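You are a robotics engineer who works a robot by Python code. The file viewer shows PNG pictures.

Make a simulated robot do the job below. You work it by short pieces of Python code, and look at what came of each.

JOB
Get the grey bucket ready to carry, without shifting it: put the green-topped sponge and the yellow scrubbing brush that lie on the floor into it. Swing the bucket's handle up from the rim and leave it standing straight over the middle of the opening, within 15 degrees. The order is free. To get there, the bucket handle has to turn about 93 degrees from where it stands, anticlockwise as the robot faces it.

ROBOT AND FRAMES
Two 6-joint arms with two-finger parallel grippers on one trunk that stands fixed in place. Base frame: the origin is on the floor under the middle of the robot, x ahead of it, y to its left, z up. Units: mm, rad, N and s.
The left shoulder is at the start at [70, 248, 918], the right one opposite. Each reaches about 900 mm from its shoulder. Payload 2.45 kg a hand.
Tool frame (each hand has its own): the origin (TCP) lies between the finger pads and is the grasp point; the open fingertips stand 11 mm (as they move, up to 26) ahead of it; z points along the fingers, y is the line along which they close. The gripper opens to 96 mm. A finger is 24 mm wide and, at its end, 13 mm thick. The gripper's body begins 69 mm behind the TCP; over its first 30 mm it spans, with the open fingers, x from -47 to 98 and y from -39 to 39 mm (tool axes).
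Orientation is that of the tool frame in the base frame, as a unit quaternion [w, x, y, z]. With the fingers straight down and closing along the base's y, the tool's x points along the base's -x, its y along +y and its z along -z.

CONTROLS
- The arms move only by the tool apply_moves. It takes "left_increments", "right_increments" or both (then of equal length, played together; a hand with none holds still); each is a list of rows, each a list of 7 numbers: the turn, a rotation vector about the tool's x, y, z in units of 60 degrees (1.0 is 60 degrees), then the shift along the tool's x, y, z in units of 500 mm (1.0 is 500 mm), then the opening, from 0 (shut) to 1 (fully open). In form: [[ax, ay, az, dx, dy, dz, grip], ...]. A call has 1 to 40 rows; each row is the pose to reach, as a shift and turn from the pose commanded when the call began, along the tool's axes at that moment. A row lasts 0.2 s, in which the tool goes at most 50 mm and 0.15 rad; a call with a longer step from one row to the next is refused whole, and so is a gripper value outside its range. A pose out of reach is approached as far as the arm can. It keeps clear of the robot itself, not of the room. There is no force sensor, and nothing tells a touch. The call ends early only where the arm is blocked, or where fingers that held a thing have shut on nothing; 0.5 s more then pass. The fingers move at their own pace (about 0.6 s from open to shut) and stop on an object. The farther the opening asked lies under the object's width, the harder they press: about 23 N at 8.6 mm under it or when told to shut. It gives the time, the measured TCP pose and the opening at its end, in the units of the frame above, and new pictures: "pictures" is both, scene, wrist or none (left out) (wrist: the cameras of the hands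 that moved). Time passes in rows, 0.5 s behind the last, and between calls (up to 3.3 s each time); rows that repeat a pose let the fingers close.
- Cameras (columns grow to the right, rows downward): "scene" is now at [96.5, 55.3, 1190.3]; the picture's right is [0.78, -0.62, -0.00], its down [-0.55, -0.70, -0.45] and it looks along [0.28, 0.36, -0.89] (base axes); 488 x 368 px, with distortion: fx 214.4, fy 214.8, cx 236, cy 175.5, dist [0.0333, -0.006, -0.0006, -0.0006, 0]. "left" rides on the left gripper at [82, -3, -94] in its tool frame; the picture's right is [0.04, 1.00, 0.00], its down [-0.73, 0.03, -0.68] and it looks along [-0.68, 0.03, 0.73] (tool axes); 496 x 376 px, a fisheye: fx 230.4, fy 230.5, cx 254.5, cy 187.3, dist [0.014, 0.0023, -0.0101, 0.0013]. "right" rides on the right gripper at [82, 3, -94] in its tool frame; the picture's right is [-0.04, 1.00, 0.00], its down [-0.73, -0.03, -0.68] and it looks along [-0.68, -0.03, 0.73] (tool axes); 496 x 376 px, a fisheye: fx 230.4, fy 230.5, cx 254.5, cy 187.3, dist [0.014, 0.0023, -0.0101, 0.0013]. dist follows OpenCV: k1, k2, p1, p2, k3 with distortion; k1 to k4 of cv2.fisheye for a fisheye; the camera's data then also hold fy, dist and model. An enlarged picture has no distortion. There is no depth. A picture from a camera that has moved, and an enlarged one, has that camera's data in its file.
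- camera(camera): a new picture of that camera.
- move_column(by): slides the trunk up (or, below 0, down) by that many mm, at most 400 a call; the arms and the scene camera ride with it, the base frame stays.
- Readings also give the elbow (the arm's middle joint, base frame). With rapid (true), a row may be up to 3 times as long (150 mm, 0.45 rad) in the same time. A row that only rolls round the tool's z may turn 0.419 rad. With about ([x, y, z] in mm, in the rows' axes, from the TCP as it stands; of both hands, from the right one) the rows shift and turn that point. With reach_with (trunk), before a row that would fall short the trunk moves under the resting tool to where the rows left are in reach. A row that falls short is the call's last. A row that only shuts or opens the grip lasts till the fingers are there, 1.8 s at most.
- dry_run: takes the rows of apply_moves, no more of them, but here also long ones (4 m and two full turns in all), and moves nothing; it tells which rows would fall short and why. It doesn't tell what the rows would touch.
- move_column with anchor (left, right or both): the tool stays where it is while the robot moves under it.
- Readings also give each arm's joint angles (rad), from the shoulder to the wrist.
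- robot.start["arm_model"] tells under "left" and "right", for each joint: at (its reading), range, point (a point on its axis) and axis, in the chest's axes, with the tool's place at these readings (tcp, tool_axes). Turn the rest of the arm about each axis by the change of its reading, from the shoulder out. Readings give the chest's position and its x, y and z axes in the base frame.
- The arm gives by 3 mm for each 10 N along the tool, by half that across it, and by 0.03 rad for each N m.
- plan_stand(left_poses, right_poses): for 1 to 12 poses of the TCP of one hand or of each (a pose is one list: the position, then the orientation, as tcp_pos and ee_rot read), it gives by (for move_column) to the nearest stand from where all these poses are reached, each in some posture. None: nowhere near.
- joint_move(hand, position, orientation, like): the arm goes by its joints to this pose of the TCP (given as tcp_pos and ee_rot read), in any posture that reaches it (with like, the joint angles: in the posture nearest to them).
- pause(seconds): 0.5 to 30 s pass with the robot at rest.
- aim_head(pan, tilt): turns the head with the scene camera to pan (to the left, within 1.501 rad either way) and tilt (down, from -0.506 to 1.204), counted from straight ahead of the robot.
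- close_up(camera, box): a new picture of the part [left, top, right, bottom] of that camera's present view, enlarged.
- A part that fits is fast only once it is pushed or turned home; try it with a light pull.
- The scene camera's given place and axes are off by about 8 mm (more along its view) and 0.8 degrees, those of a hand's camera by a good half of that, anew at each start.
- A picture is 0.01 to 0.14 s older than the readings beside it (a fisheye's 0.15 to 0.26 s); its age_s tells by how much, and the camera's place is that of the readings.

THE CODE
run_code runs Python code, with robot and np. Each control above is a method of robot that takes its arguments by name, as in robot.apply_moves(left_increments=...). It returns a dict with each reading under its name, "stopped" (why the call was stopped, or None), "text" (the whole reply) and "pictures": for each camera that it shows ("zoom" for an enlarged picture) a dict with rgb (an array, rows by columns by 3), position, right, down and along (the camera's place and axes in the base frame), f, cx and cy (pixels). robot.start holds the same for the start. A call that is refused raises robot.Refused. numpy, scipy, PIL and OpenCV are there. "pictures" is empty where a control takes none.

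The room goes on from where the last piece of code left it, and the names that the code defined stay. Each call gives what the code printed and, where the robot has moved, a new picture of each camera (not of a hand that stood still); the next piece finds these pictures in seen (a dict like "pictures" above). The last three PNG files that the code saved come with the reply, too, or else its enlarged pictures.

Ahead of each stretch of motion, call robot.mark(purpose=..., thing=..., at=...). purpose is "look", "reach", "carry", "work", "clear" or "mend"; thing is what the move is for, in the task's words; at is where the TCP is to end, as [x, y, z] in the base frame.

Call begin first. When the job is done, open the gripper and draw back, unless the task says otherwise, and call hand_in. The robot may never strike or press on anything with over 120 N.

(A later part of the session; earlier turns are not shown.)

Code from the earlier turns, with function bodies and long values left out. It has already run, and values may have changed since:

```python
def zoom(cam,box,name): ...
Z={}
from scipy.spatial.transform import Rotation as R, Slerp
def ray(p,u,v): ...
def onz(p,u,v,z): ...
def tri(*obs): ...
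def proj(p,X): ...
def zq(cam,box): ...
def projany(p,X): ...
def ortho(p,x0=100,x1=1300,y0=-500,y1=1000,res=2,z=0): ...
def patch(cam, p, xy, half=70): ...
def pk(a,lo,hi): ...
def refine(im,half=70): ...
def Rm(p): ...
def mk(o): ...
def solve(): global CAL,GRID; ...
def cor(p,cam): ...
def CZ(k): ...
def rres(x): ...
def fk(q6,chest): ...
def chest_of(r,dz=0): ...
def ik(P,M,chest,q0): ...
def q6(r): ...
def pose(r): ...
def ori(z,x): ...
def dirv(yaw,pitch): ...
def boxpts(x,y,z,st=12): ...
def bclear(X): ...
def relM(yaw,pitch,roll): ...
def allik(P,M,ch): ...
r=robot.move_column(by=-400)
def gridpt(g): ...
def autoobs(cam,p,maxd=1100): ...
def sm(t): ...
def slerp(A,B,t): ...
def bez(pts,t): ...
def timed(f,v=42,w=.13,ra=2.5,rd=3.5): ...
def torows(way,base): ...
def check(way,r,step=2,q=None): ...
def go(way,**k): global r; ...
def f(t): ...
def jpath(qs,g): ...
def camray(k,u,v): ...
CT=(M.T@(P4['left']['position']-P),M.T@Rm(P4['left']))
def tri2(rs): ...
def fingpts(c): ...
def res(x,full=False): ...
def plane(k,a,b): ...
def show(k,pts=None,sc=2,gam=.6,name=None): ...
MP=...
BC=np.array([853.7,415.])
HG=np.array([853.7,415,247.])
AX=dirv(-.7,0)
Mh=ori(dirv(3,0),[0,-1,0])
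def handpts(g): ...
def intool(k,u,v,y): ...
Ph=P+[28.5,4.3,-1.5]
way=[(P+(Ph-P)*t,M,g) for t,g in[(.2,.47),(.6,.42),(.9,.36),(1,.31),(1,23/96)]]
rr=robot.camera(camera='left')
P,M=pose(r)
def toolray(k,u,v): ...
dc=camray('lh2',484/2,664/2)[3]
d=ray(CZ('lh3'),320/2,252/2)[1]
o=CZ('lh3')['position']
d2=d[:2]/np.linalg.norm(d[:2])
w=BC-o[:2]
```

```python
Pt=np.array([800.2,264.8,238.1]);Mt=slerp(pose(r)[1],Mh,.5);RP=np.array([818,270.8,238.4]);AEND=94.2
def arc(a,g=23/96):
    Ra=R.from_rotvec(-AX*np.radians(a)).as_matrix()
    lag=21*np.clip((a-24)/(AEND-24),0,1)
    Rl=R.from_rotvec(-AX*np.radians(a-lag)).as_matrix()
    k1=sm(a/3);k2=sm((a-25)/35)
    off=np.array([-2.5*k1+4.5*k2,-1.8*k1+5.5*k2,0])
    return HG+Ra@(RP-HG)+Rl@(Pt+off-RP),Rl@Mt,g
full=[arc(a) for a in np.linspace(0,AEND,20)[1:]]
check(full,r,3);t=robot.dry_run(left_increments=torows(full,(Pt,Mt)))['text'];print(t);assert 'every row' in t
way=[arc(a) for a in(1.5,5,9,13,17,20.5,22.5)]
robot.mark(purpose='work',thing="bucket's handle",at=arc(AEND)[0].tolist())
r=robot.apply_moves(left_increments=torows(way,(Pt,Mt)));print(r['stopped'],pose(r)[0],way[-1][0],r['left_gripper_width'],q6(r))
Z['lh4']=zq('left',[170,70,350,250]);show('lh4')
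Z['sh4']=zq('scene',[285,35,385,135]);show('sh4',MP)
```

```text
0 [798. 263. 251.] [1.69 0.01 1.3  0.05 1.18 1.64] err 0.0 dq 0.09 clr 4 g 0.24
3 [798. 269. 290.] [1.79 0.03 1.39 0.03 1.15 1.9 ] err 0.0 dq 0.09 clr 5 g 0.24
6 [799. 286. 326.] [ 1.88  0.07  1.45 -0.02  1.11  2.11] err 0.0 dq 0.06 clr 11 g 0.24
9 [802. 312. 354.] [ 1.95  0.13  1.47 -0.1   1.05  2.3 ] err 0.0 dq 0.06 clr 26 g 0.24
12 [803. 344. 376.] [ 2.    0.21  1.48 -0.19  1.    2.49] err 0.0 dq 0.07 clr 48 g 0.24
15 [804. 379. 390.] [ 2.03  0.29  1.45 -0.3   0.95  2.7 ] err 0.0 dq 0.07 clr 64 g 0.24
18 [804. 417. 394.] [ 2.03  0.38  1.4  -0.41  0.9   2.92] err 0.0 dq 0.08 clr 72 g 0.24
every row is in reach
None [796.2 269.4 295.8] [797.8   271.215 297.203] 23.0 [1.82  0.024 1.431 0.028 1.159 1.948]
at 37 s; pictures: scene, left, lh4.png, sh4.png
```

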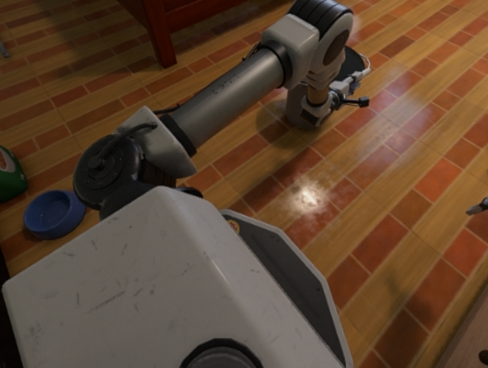

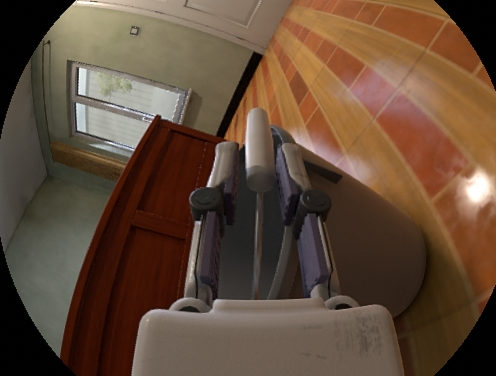

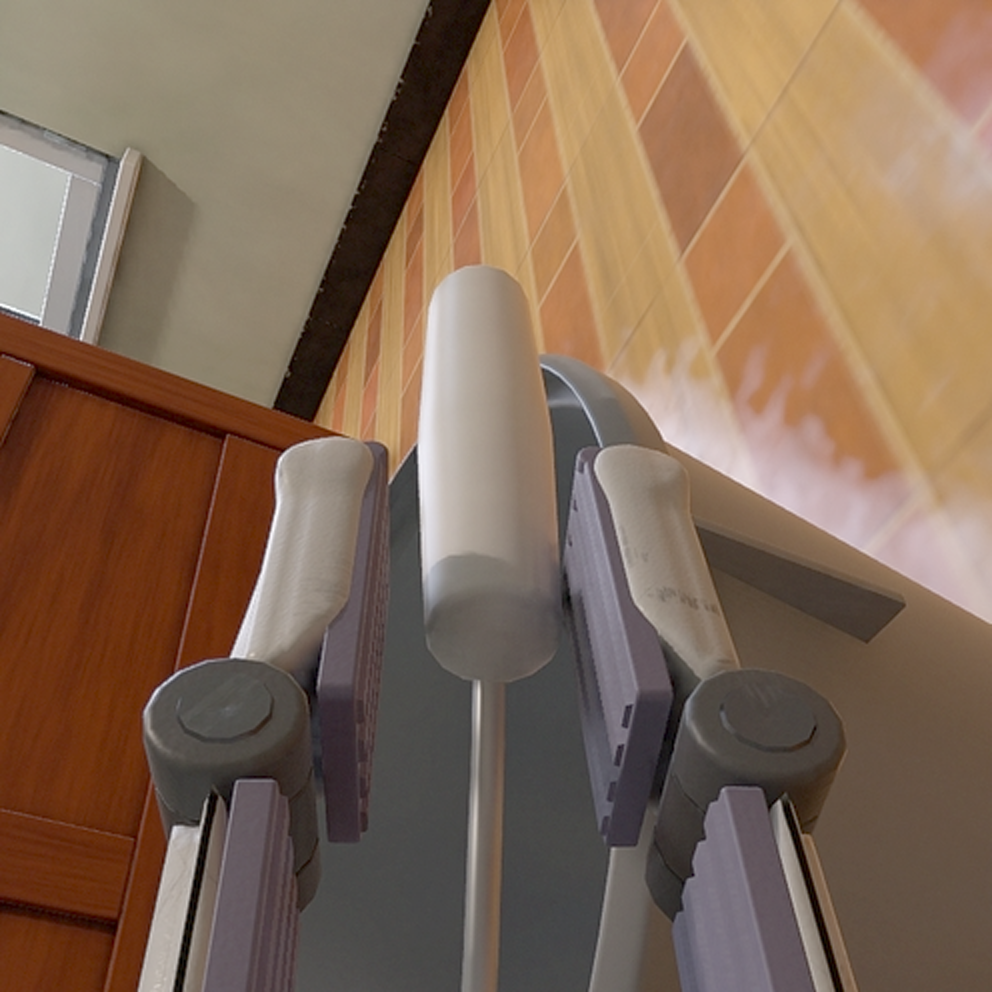

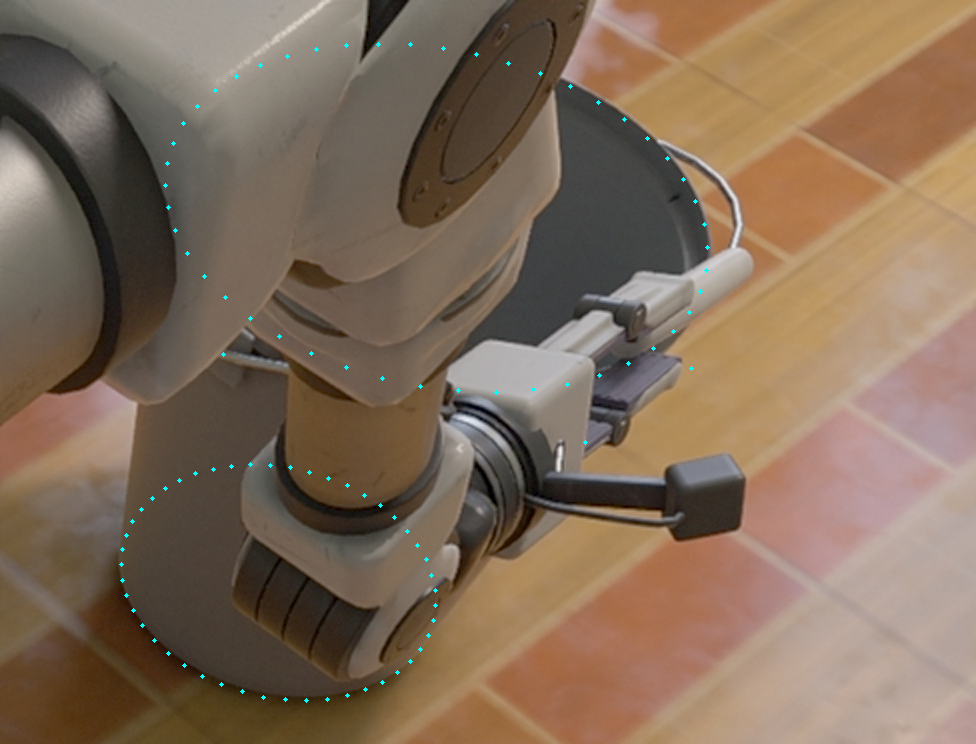

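```python
base=way[-1][:2]
angs=22.5+np.cumsum([2,5,6.5,6.5,6.5,6.5,6.5,6.5,6.5,6.2,5.5,4,2.5,1]);print(angs[-1])
way=[arc(a) for a in angs]
robot.mark(purpose='work',thing="bucket's handle",at=way[-1][0].tolist())
r=robot.apply_moves(left_increments=torows(way,base));print(r['stopped'],pose(r)[0],way[-1][0],r['left_gripper_width'],q6(r))
CMD=way[-1][:2]
UP=np.array([HG+AX*145*np.cos(t)+np.array([0,0,145*np.sin(t)]) for t in np.linspace(0,np.pi,19)]+[HG+AX*k+[0,0,145] for k in(-42,42)])
Z['lh5']=zq('left',[130,60,390,300]);show('lh5',np.vstack([MP[:96],UP]))
Z['sh5']=zq('scene',[275,0,385,135]);show('sh5',np.vstack([MP[:96],UP]))
```

```text
94.2
None [802.4 416.9 392.4] [804.01  416.615 394.167] 22.9 [ 2.042  0.379  1.431 -0.407  0.915  2.909]
at 40 s; pictures: scene, left, lh5.png, sh5.png
```

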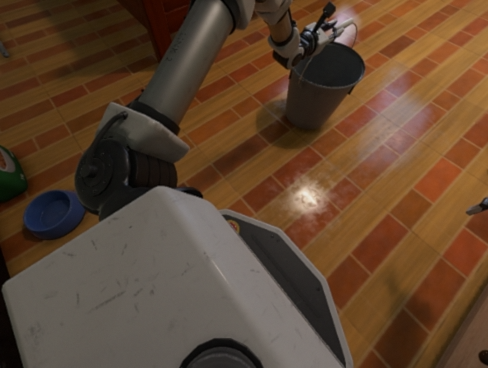

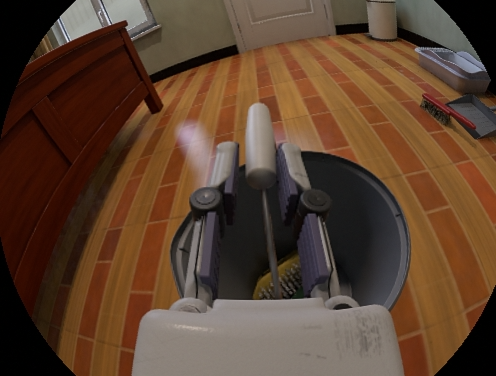

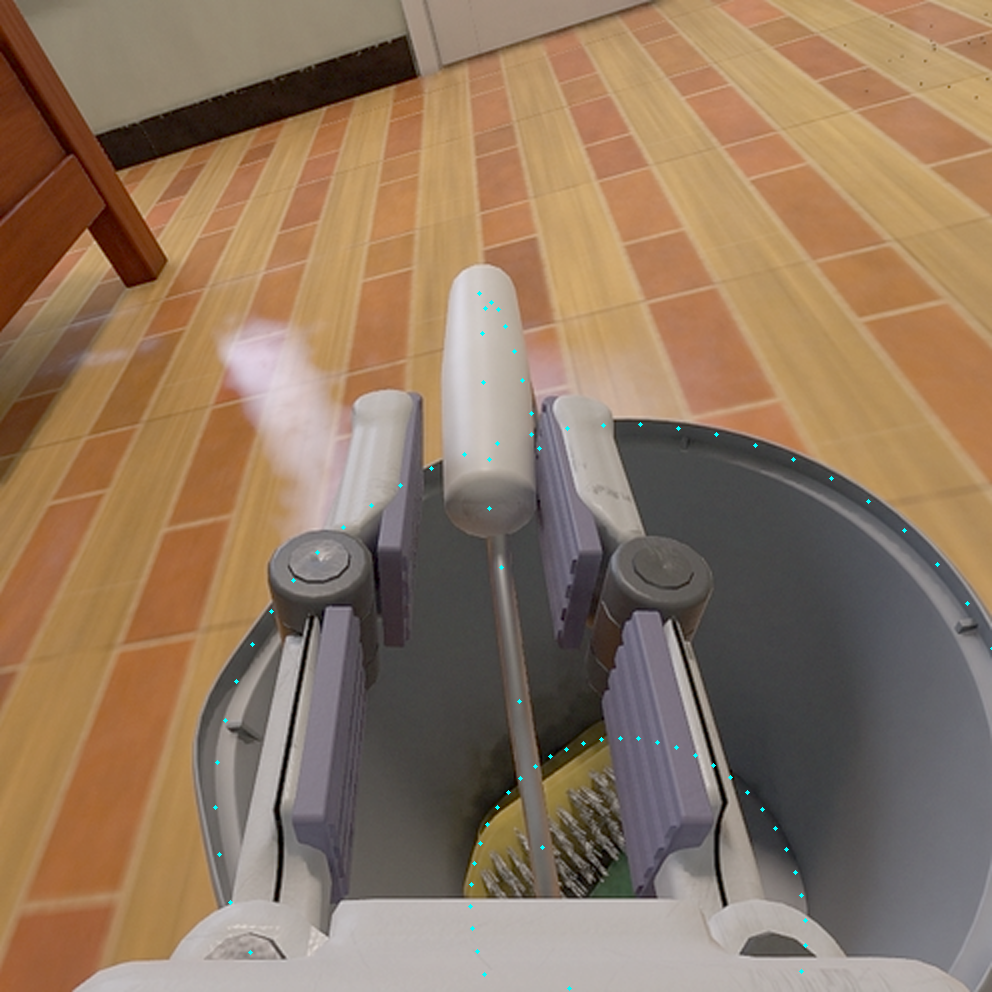

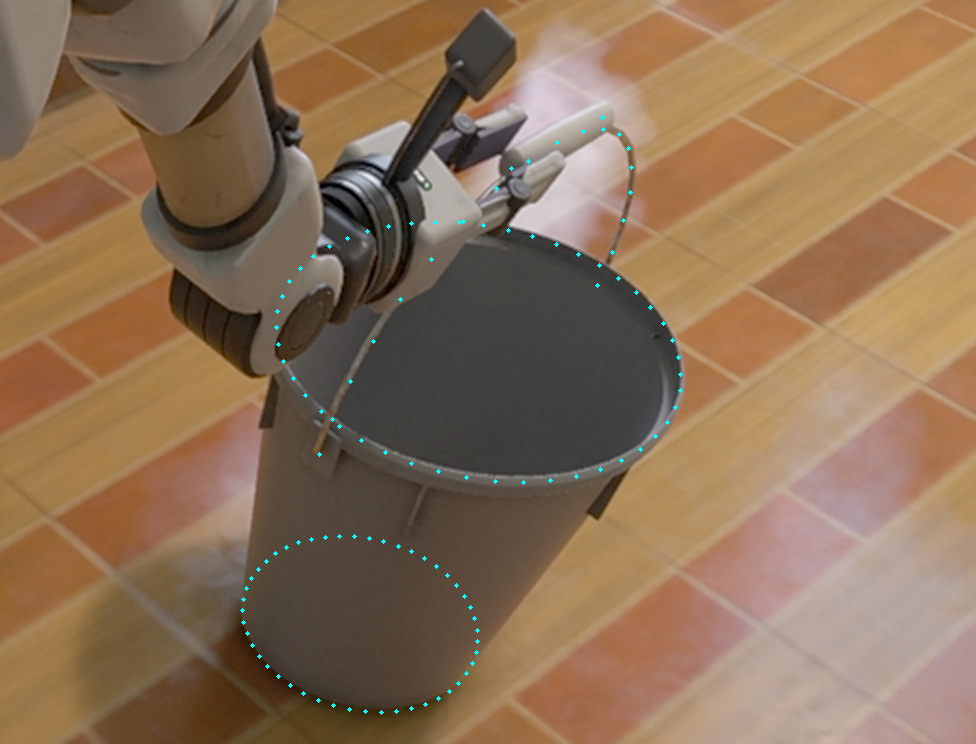

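```python
P,M=CMD;Pe=P+[-140,0,25];Me=R.from_rotvec(AX*np.radians(12)).as_matrix()@M
way=[(P,M,.6)]+timed(lambda t:(P+(Pe-P)*t,slerp(M,Me,sm(t)),.6+.4*min(1,2*t)),v=35)
t=robot.dry_run(left_increments=torows(way,CMD))['text'];print(t);check(way,r);assert 'every row' in t
robot.mark(purpose='clear',thing="bucket's handle",at=Pe.tolist())
r=robot.apply_moves(left_increments=torows(way,CMD));print(r['stopped'],pose(r)[0],r['left_gripper_width'])
```

```text
every row is in reach
0 [804. 417. 394.] [ 2.03  0.38  1.41 -0.41  0.9   2.92] err 0.0 dq 0.03 clr 72 g 0.60
2 [782. 417. 398.] [ 2.08  0.41  1.51 -0.41  0.95  2.86] err 0.0 dq 0.08 clr 76 g 0.73
4 [727. 417. 408.] [ 2.2   0.49  1.75 -0.42  1.05  2.63] err 0.0 dq 0.13 clr 96 g 1.00
6 [680. 417. 416.] [ 2.29  0.59  1.93 -0.44  1.11  2.42] err 0.0 dq 0.08 clr 107 g 1.00
8 [664. 417. 419.] [ 2.32  0.63  1.98 -0.45  1.12  2.36] err 0.0 dq 0.01 clr 114 g 1.00
None [663.1 415.3 417.2] 96.2
at 43 s; pictures: scene, left
```

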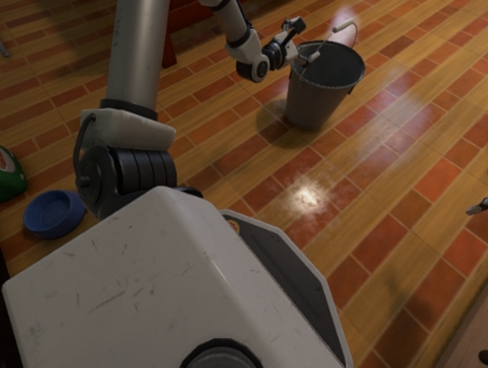

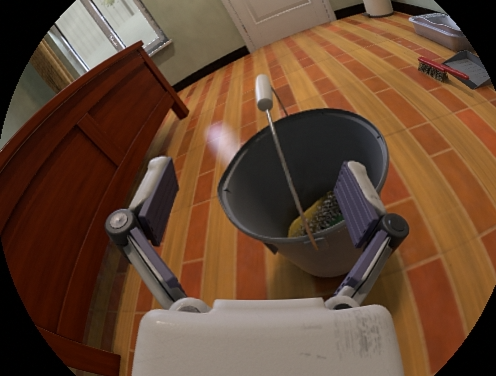

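```python
Z['lh6']=zq('left',[200,55,410,290]);show('lh6',np.vstack([MP[:96],UP]))
r=robot.pause(seconds=2)
Z['lh7']=zq('left',[200,55,410,290]);show('lh7',np.vstack([MP[:96],UP]))
Z['sh7']=zq('scene',[275,0,385,135]);show('sh7',np.vstack([MP[:96],UP]))
```

```text
at 45 s; pictures: scene, lh6.png, lh7.png, sh7.png
```

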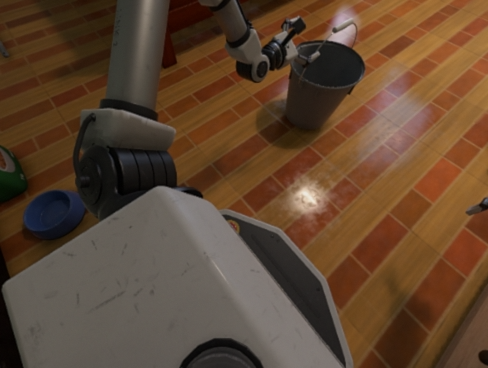

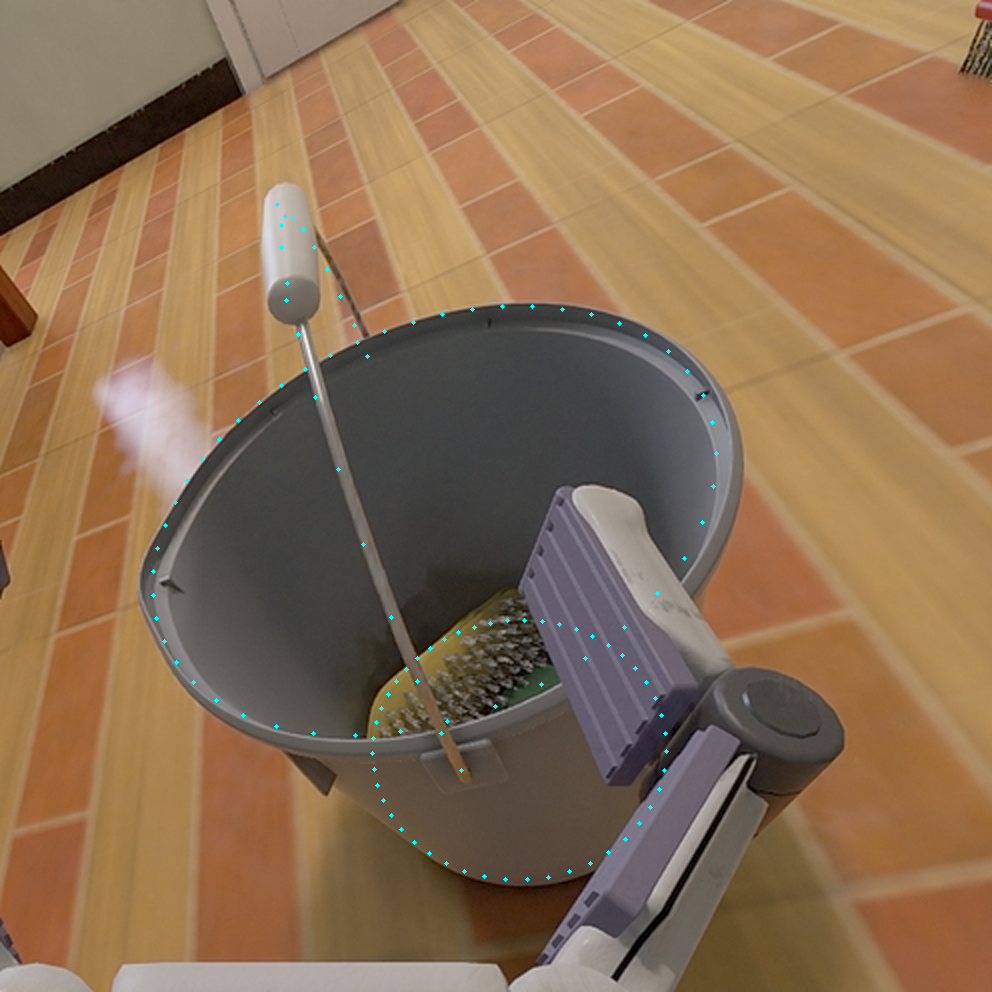

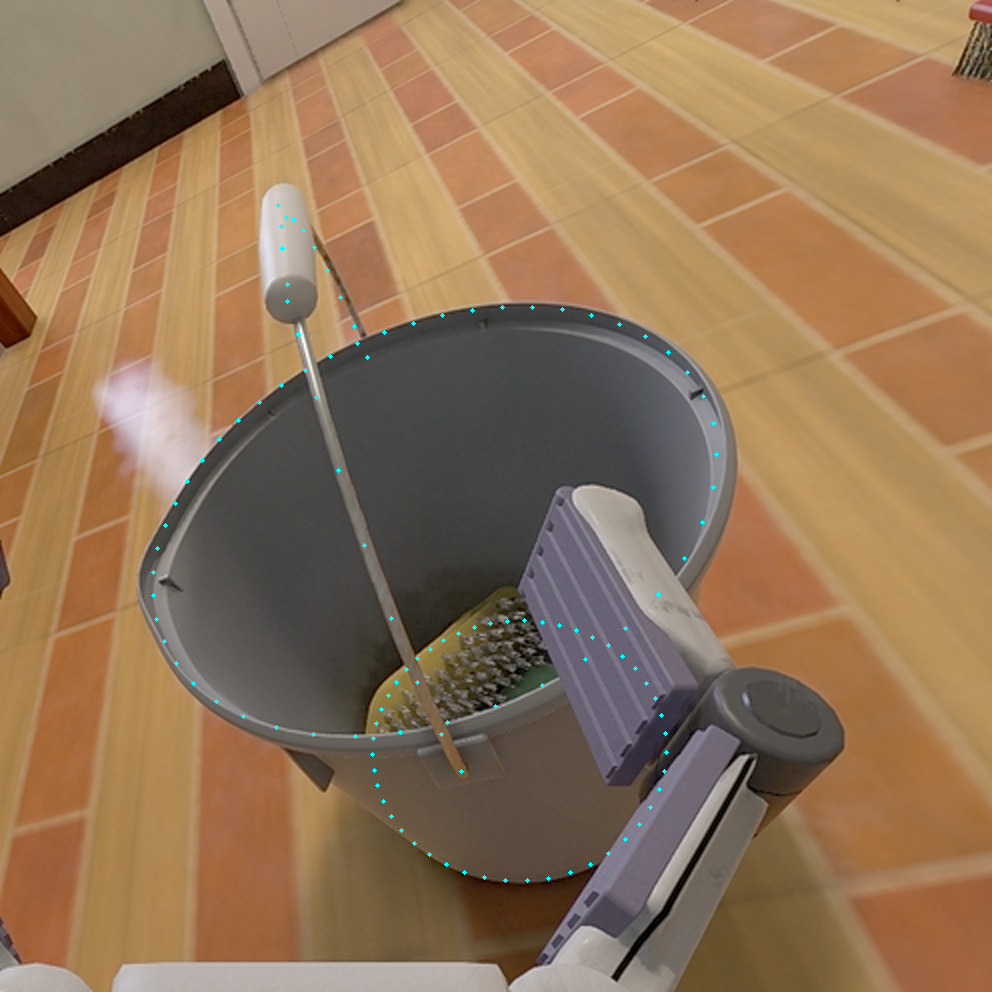

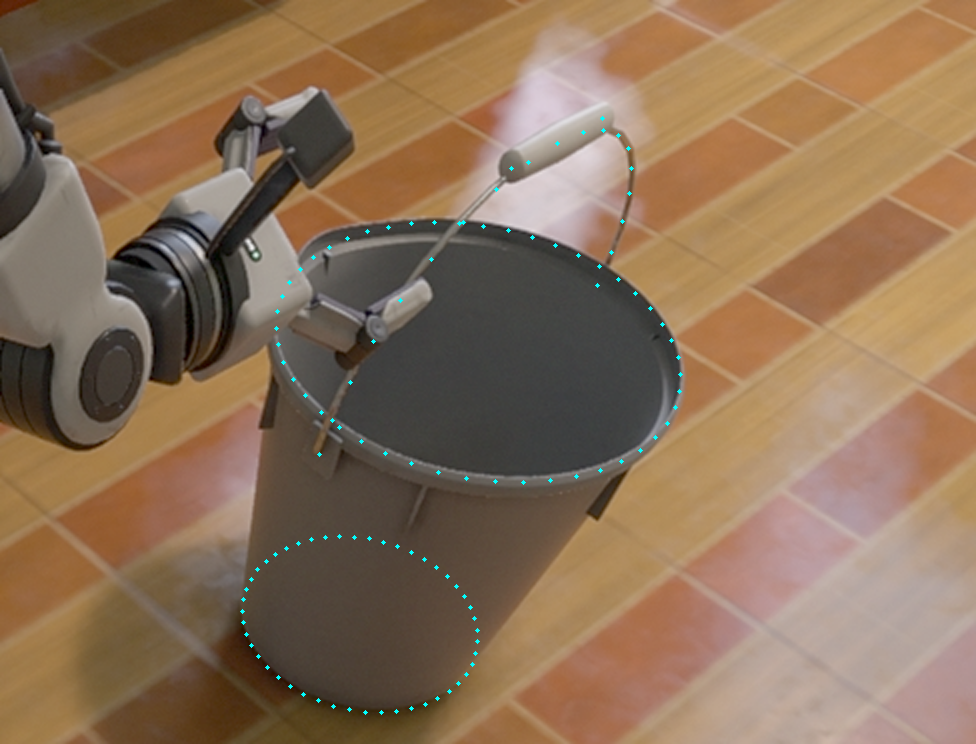

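Request:
hand_in()

```text
Handed in.
```

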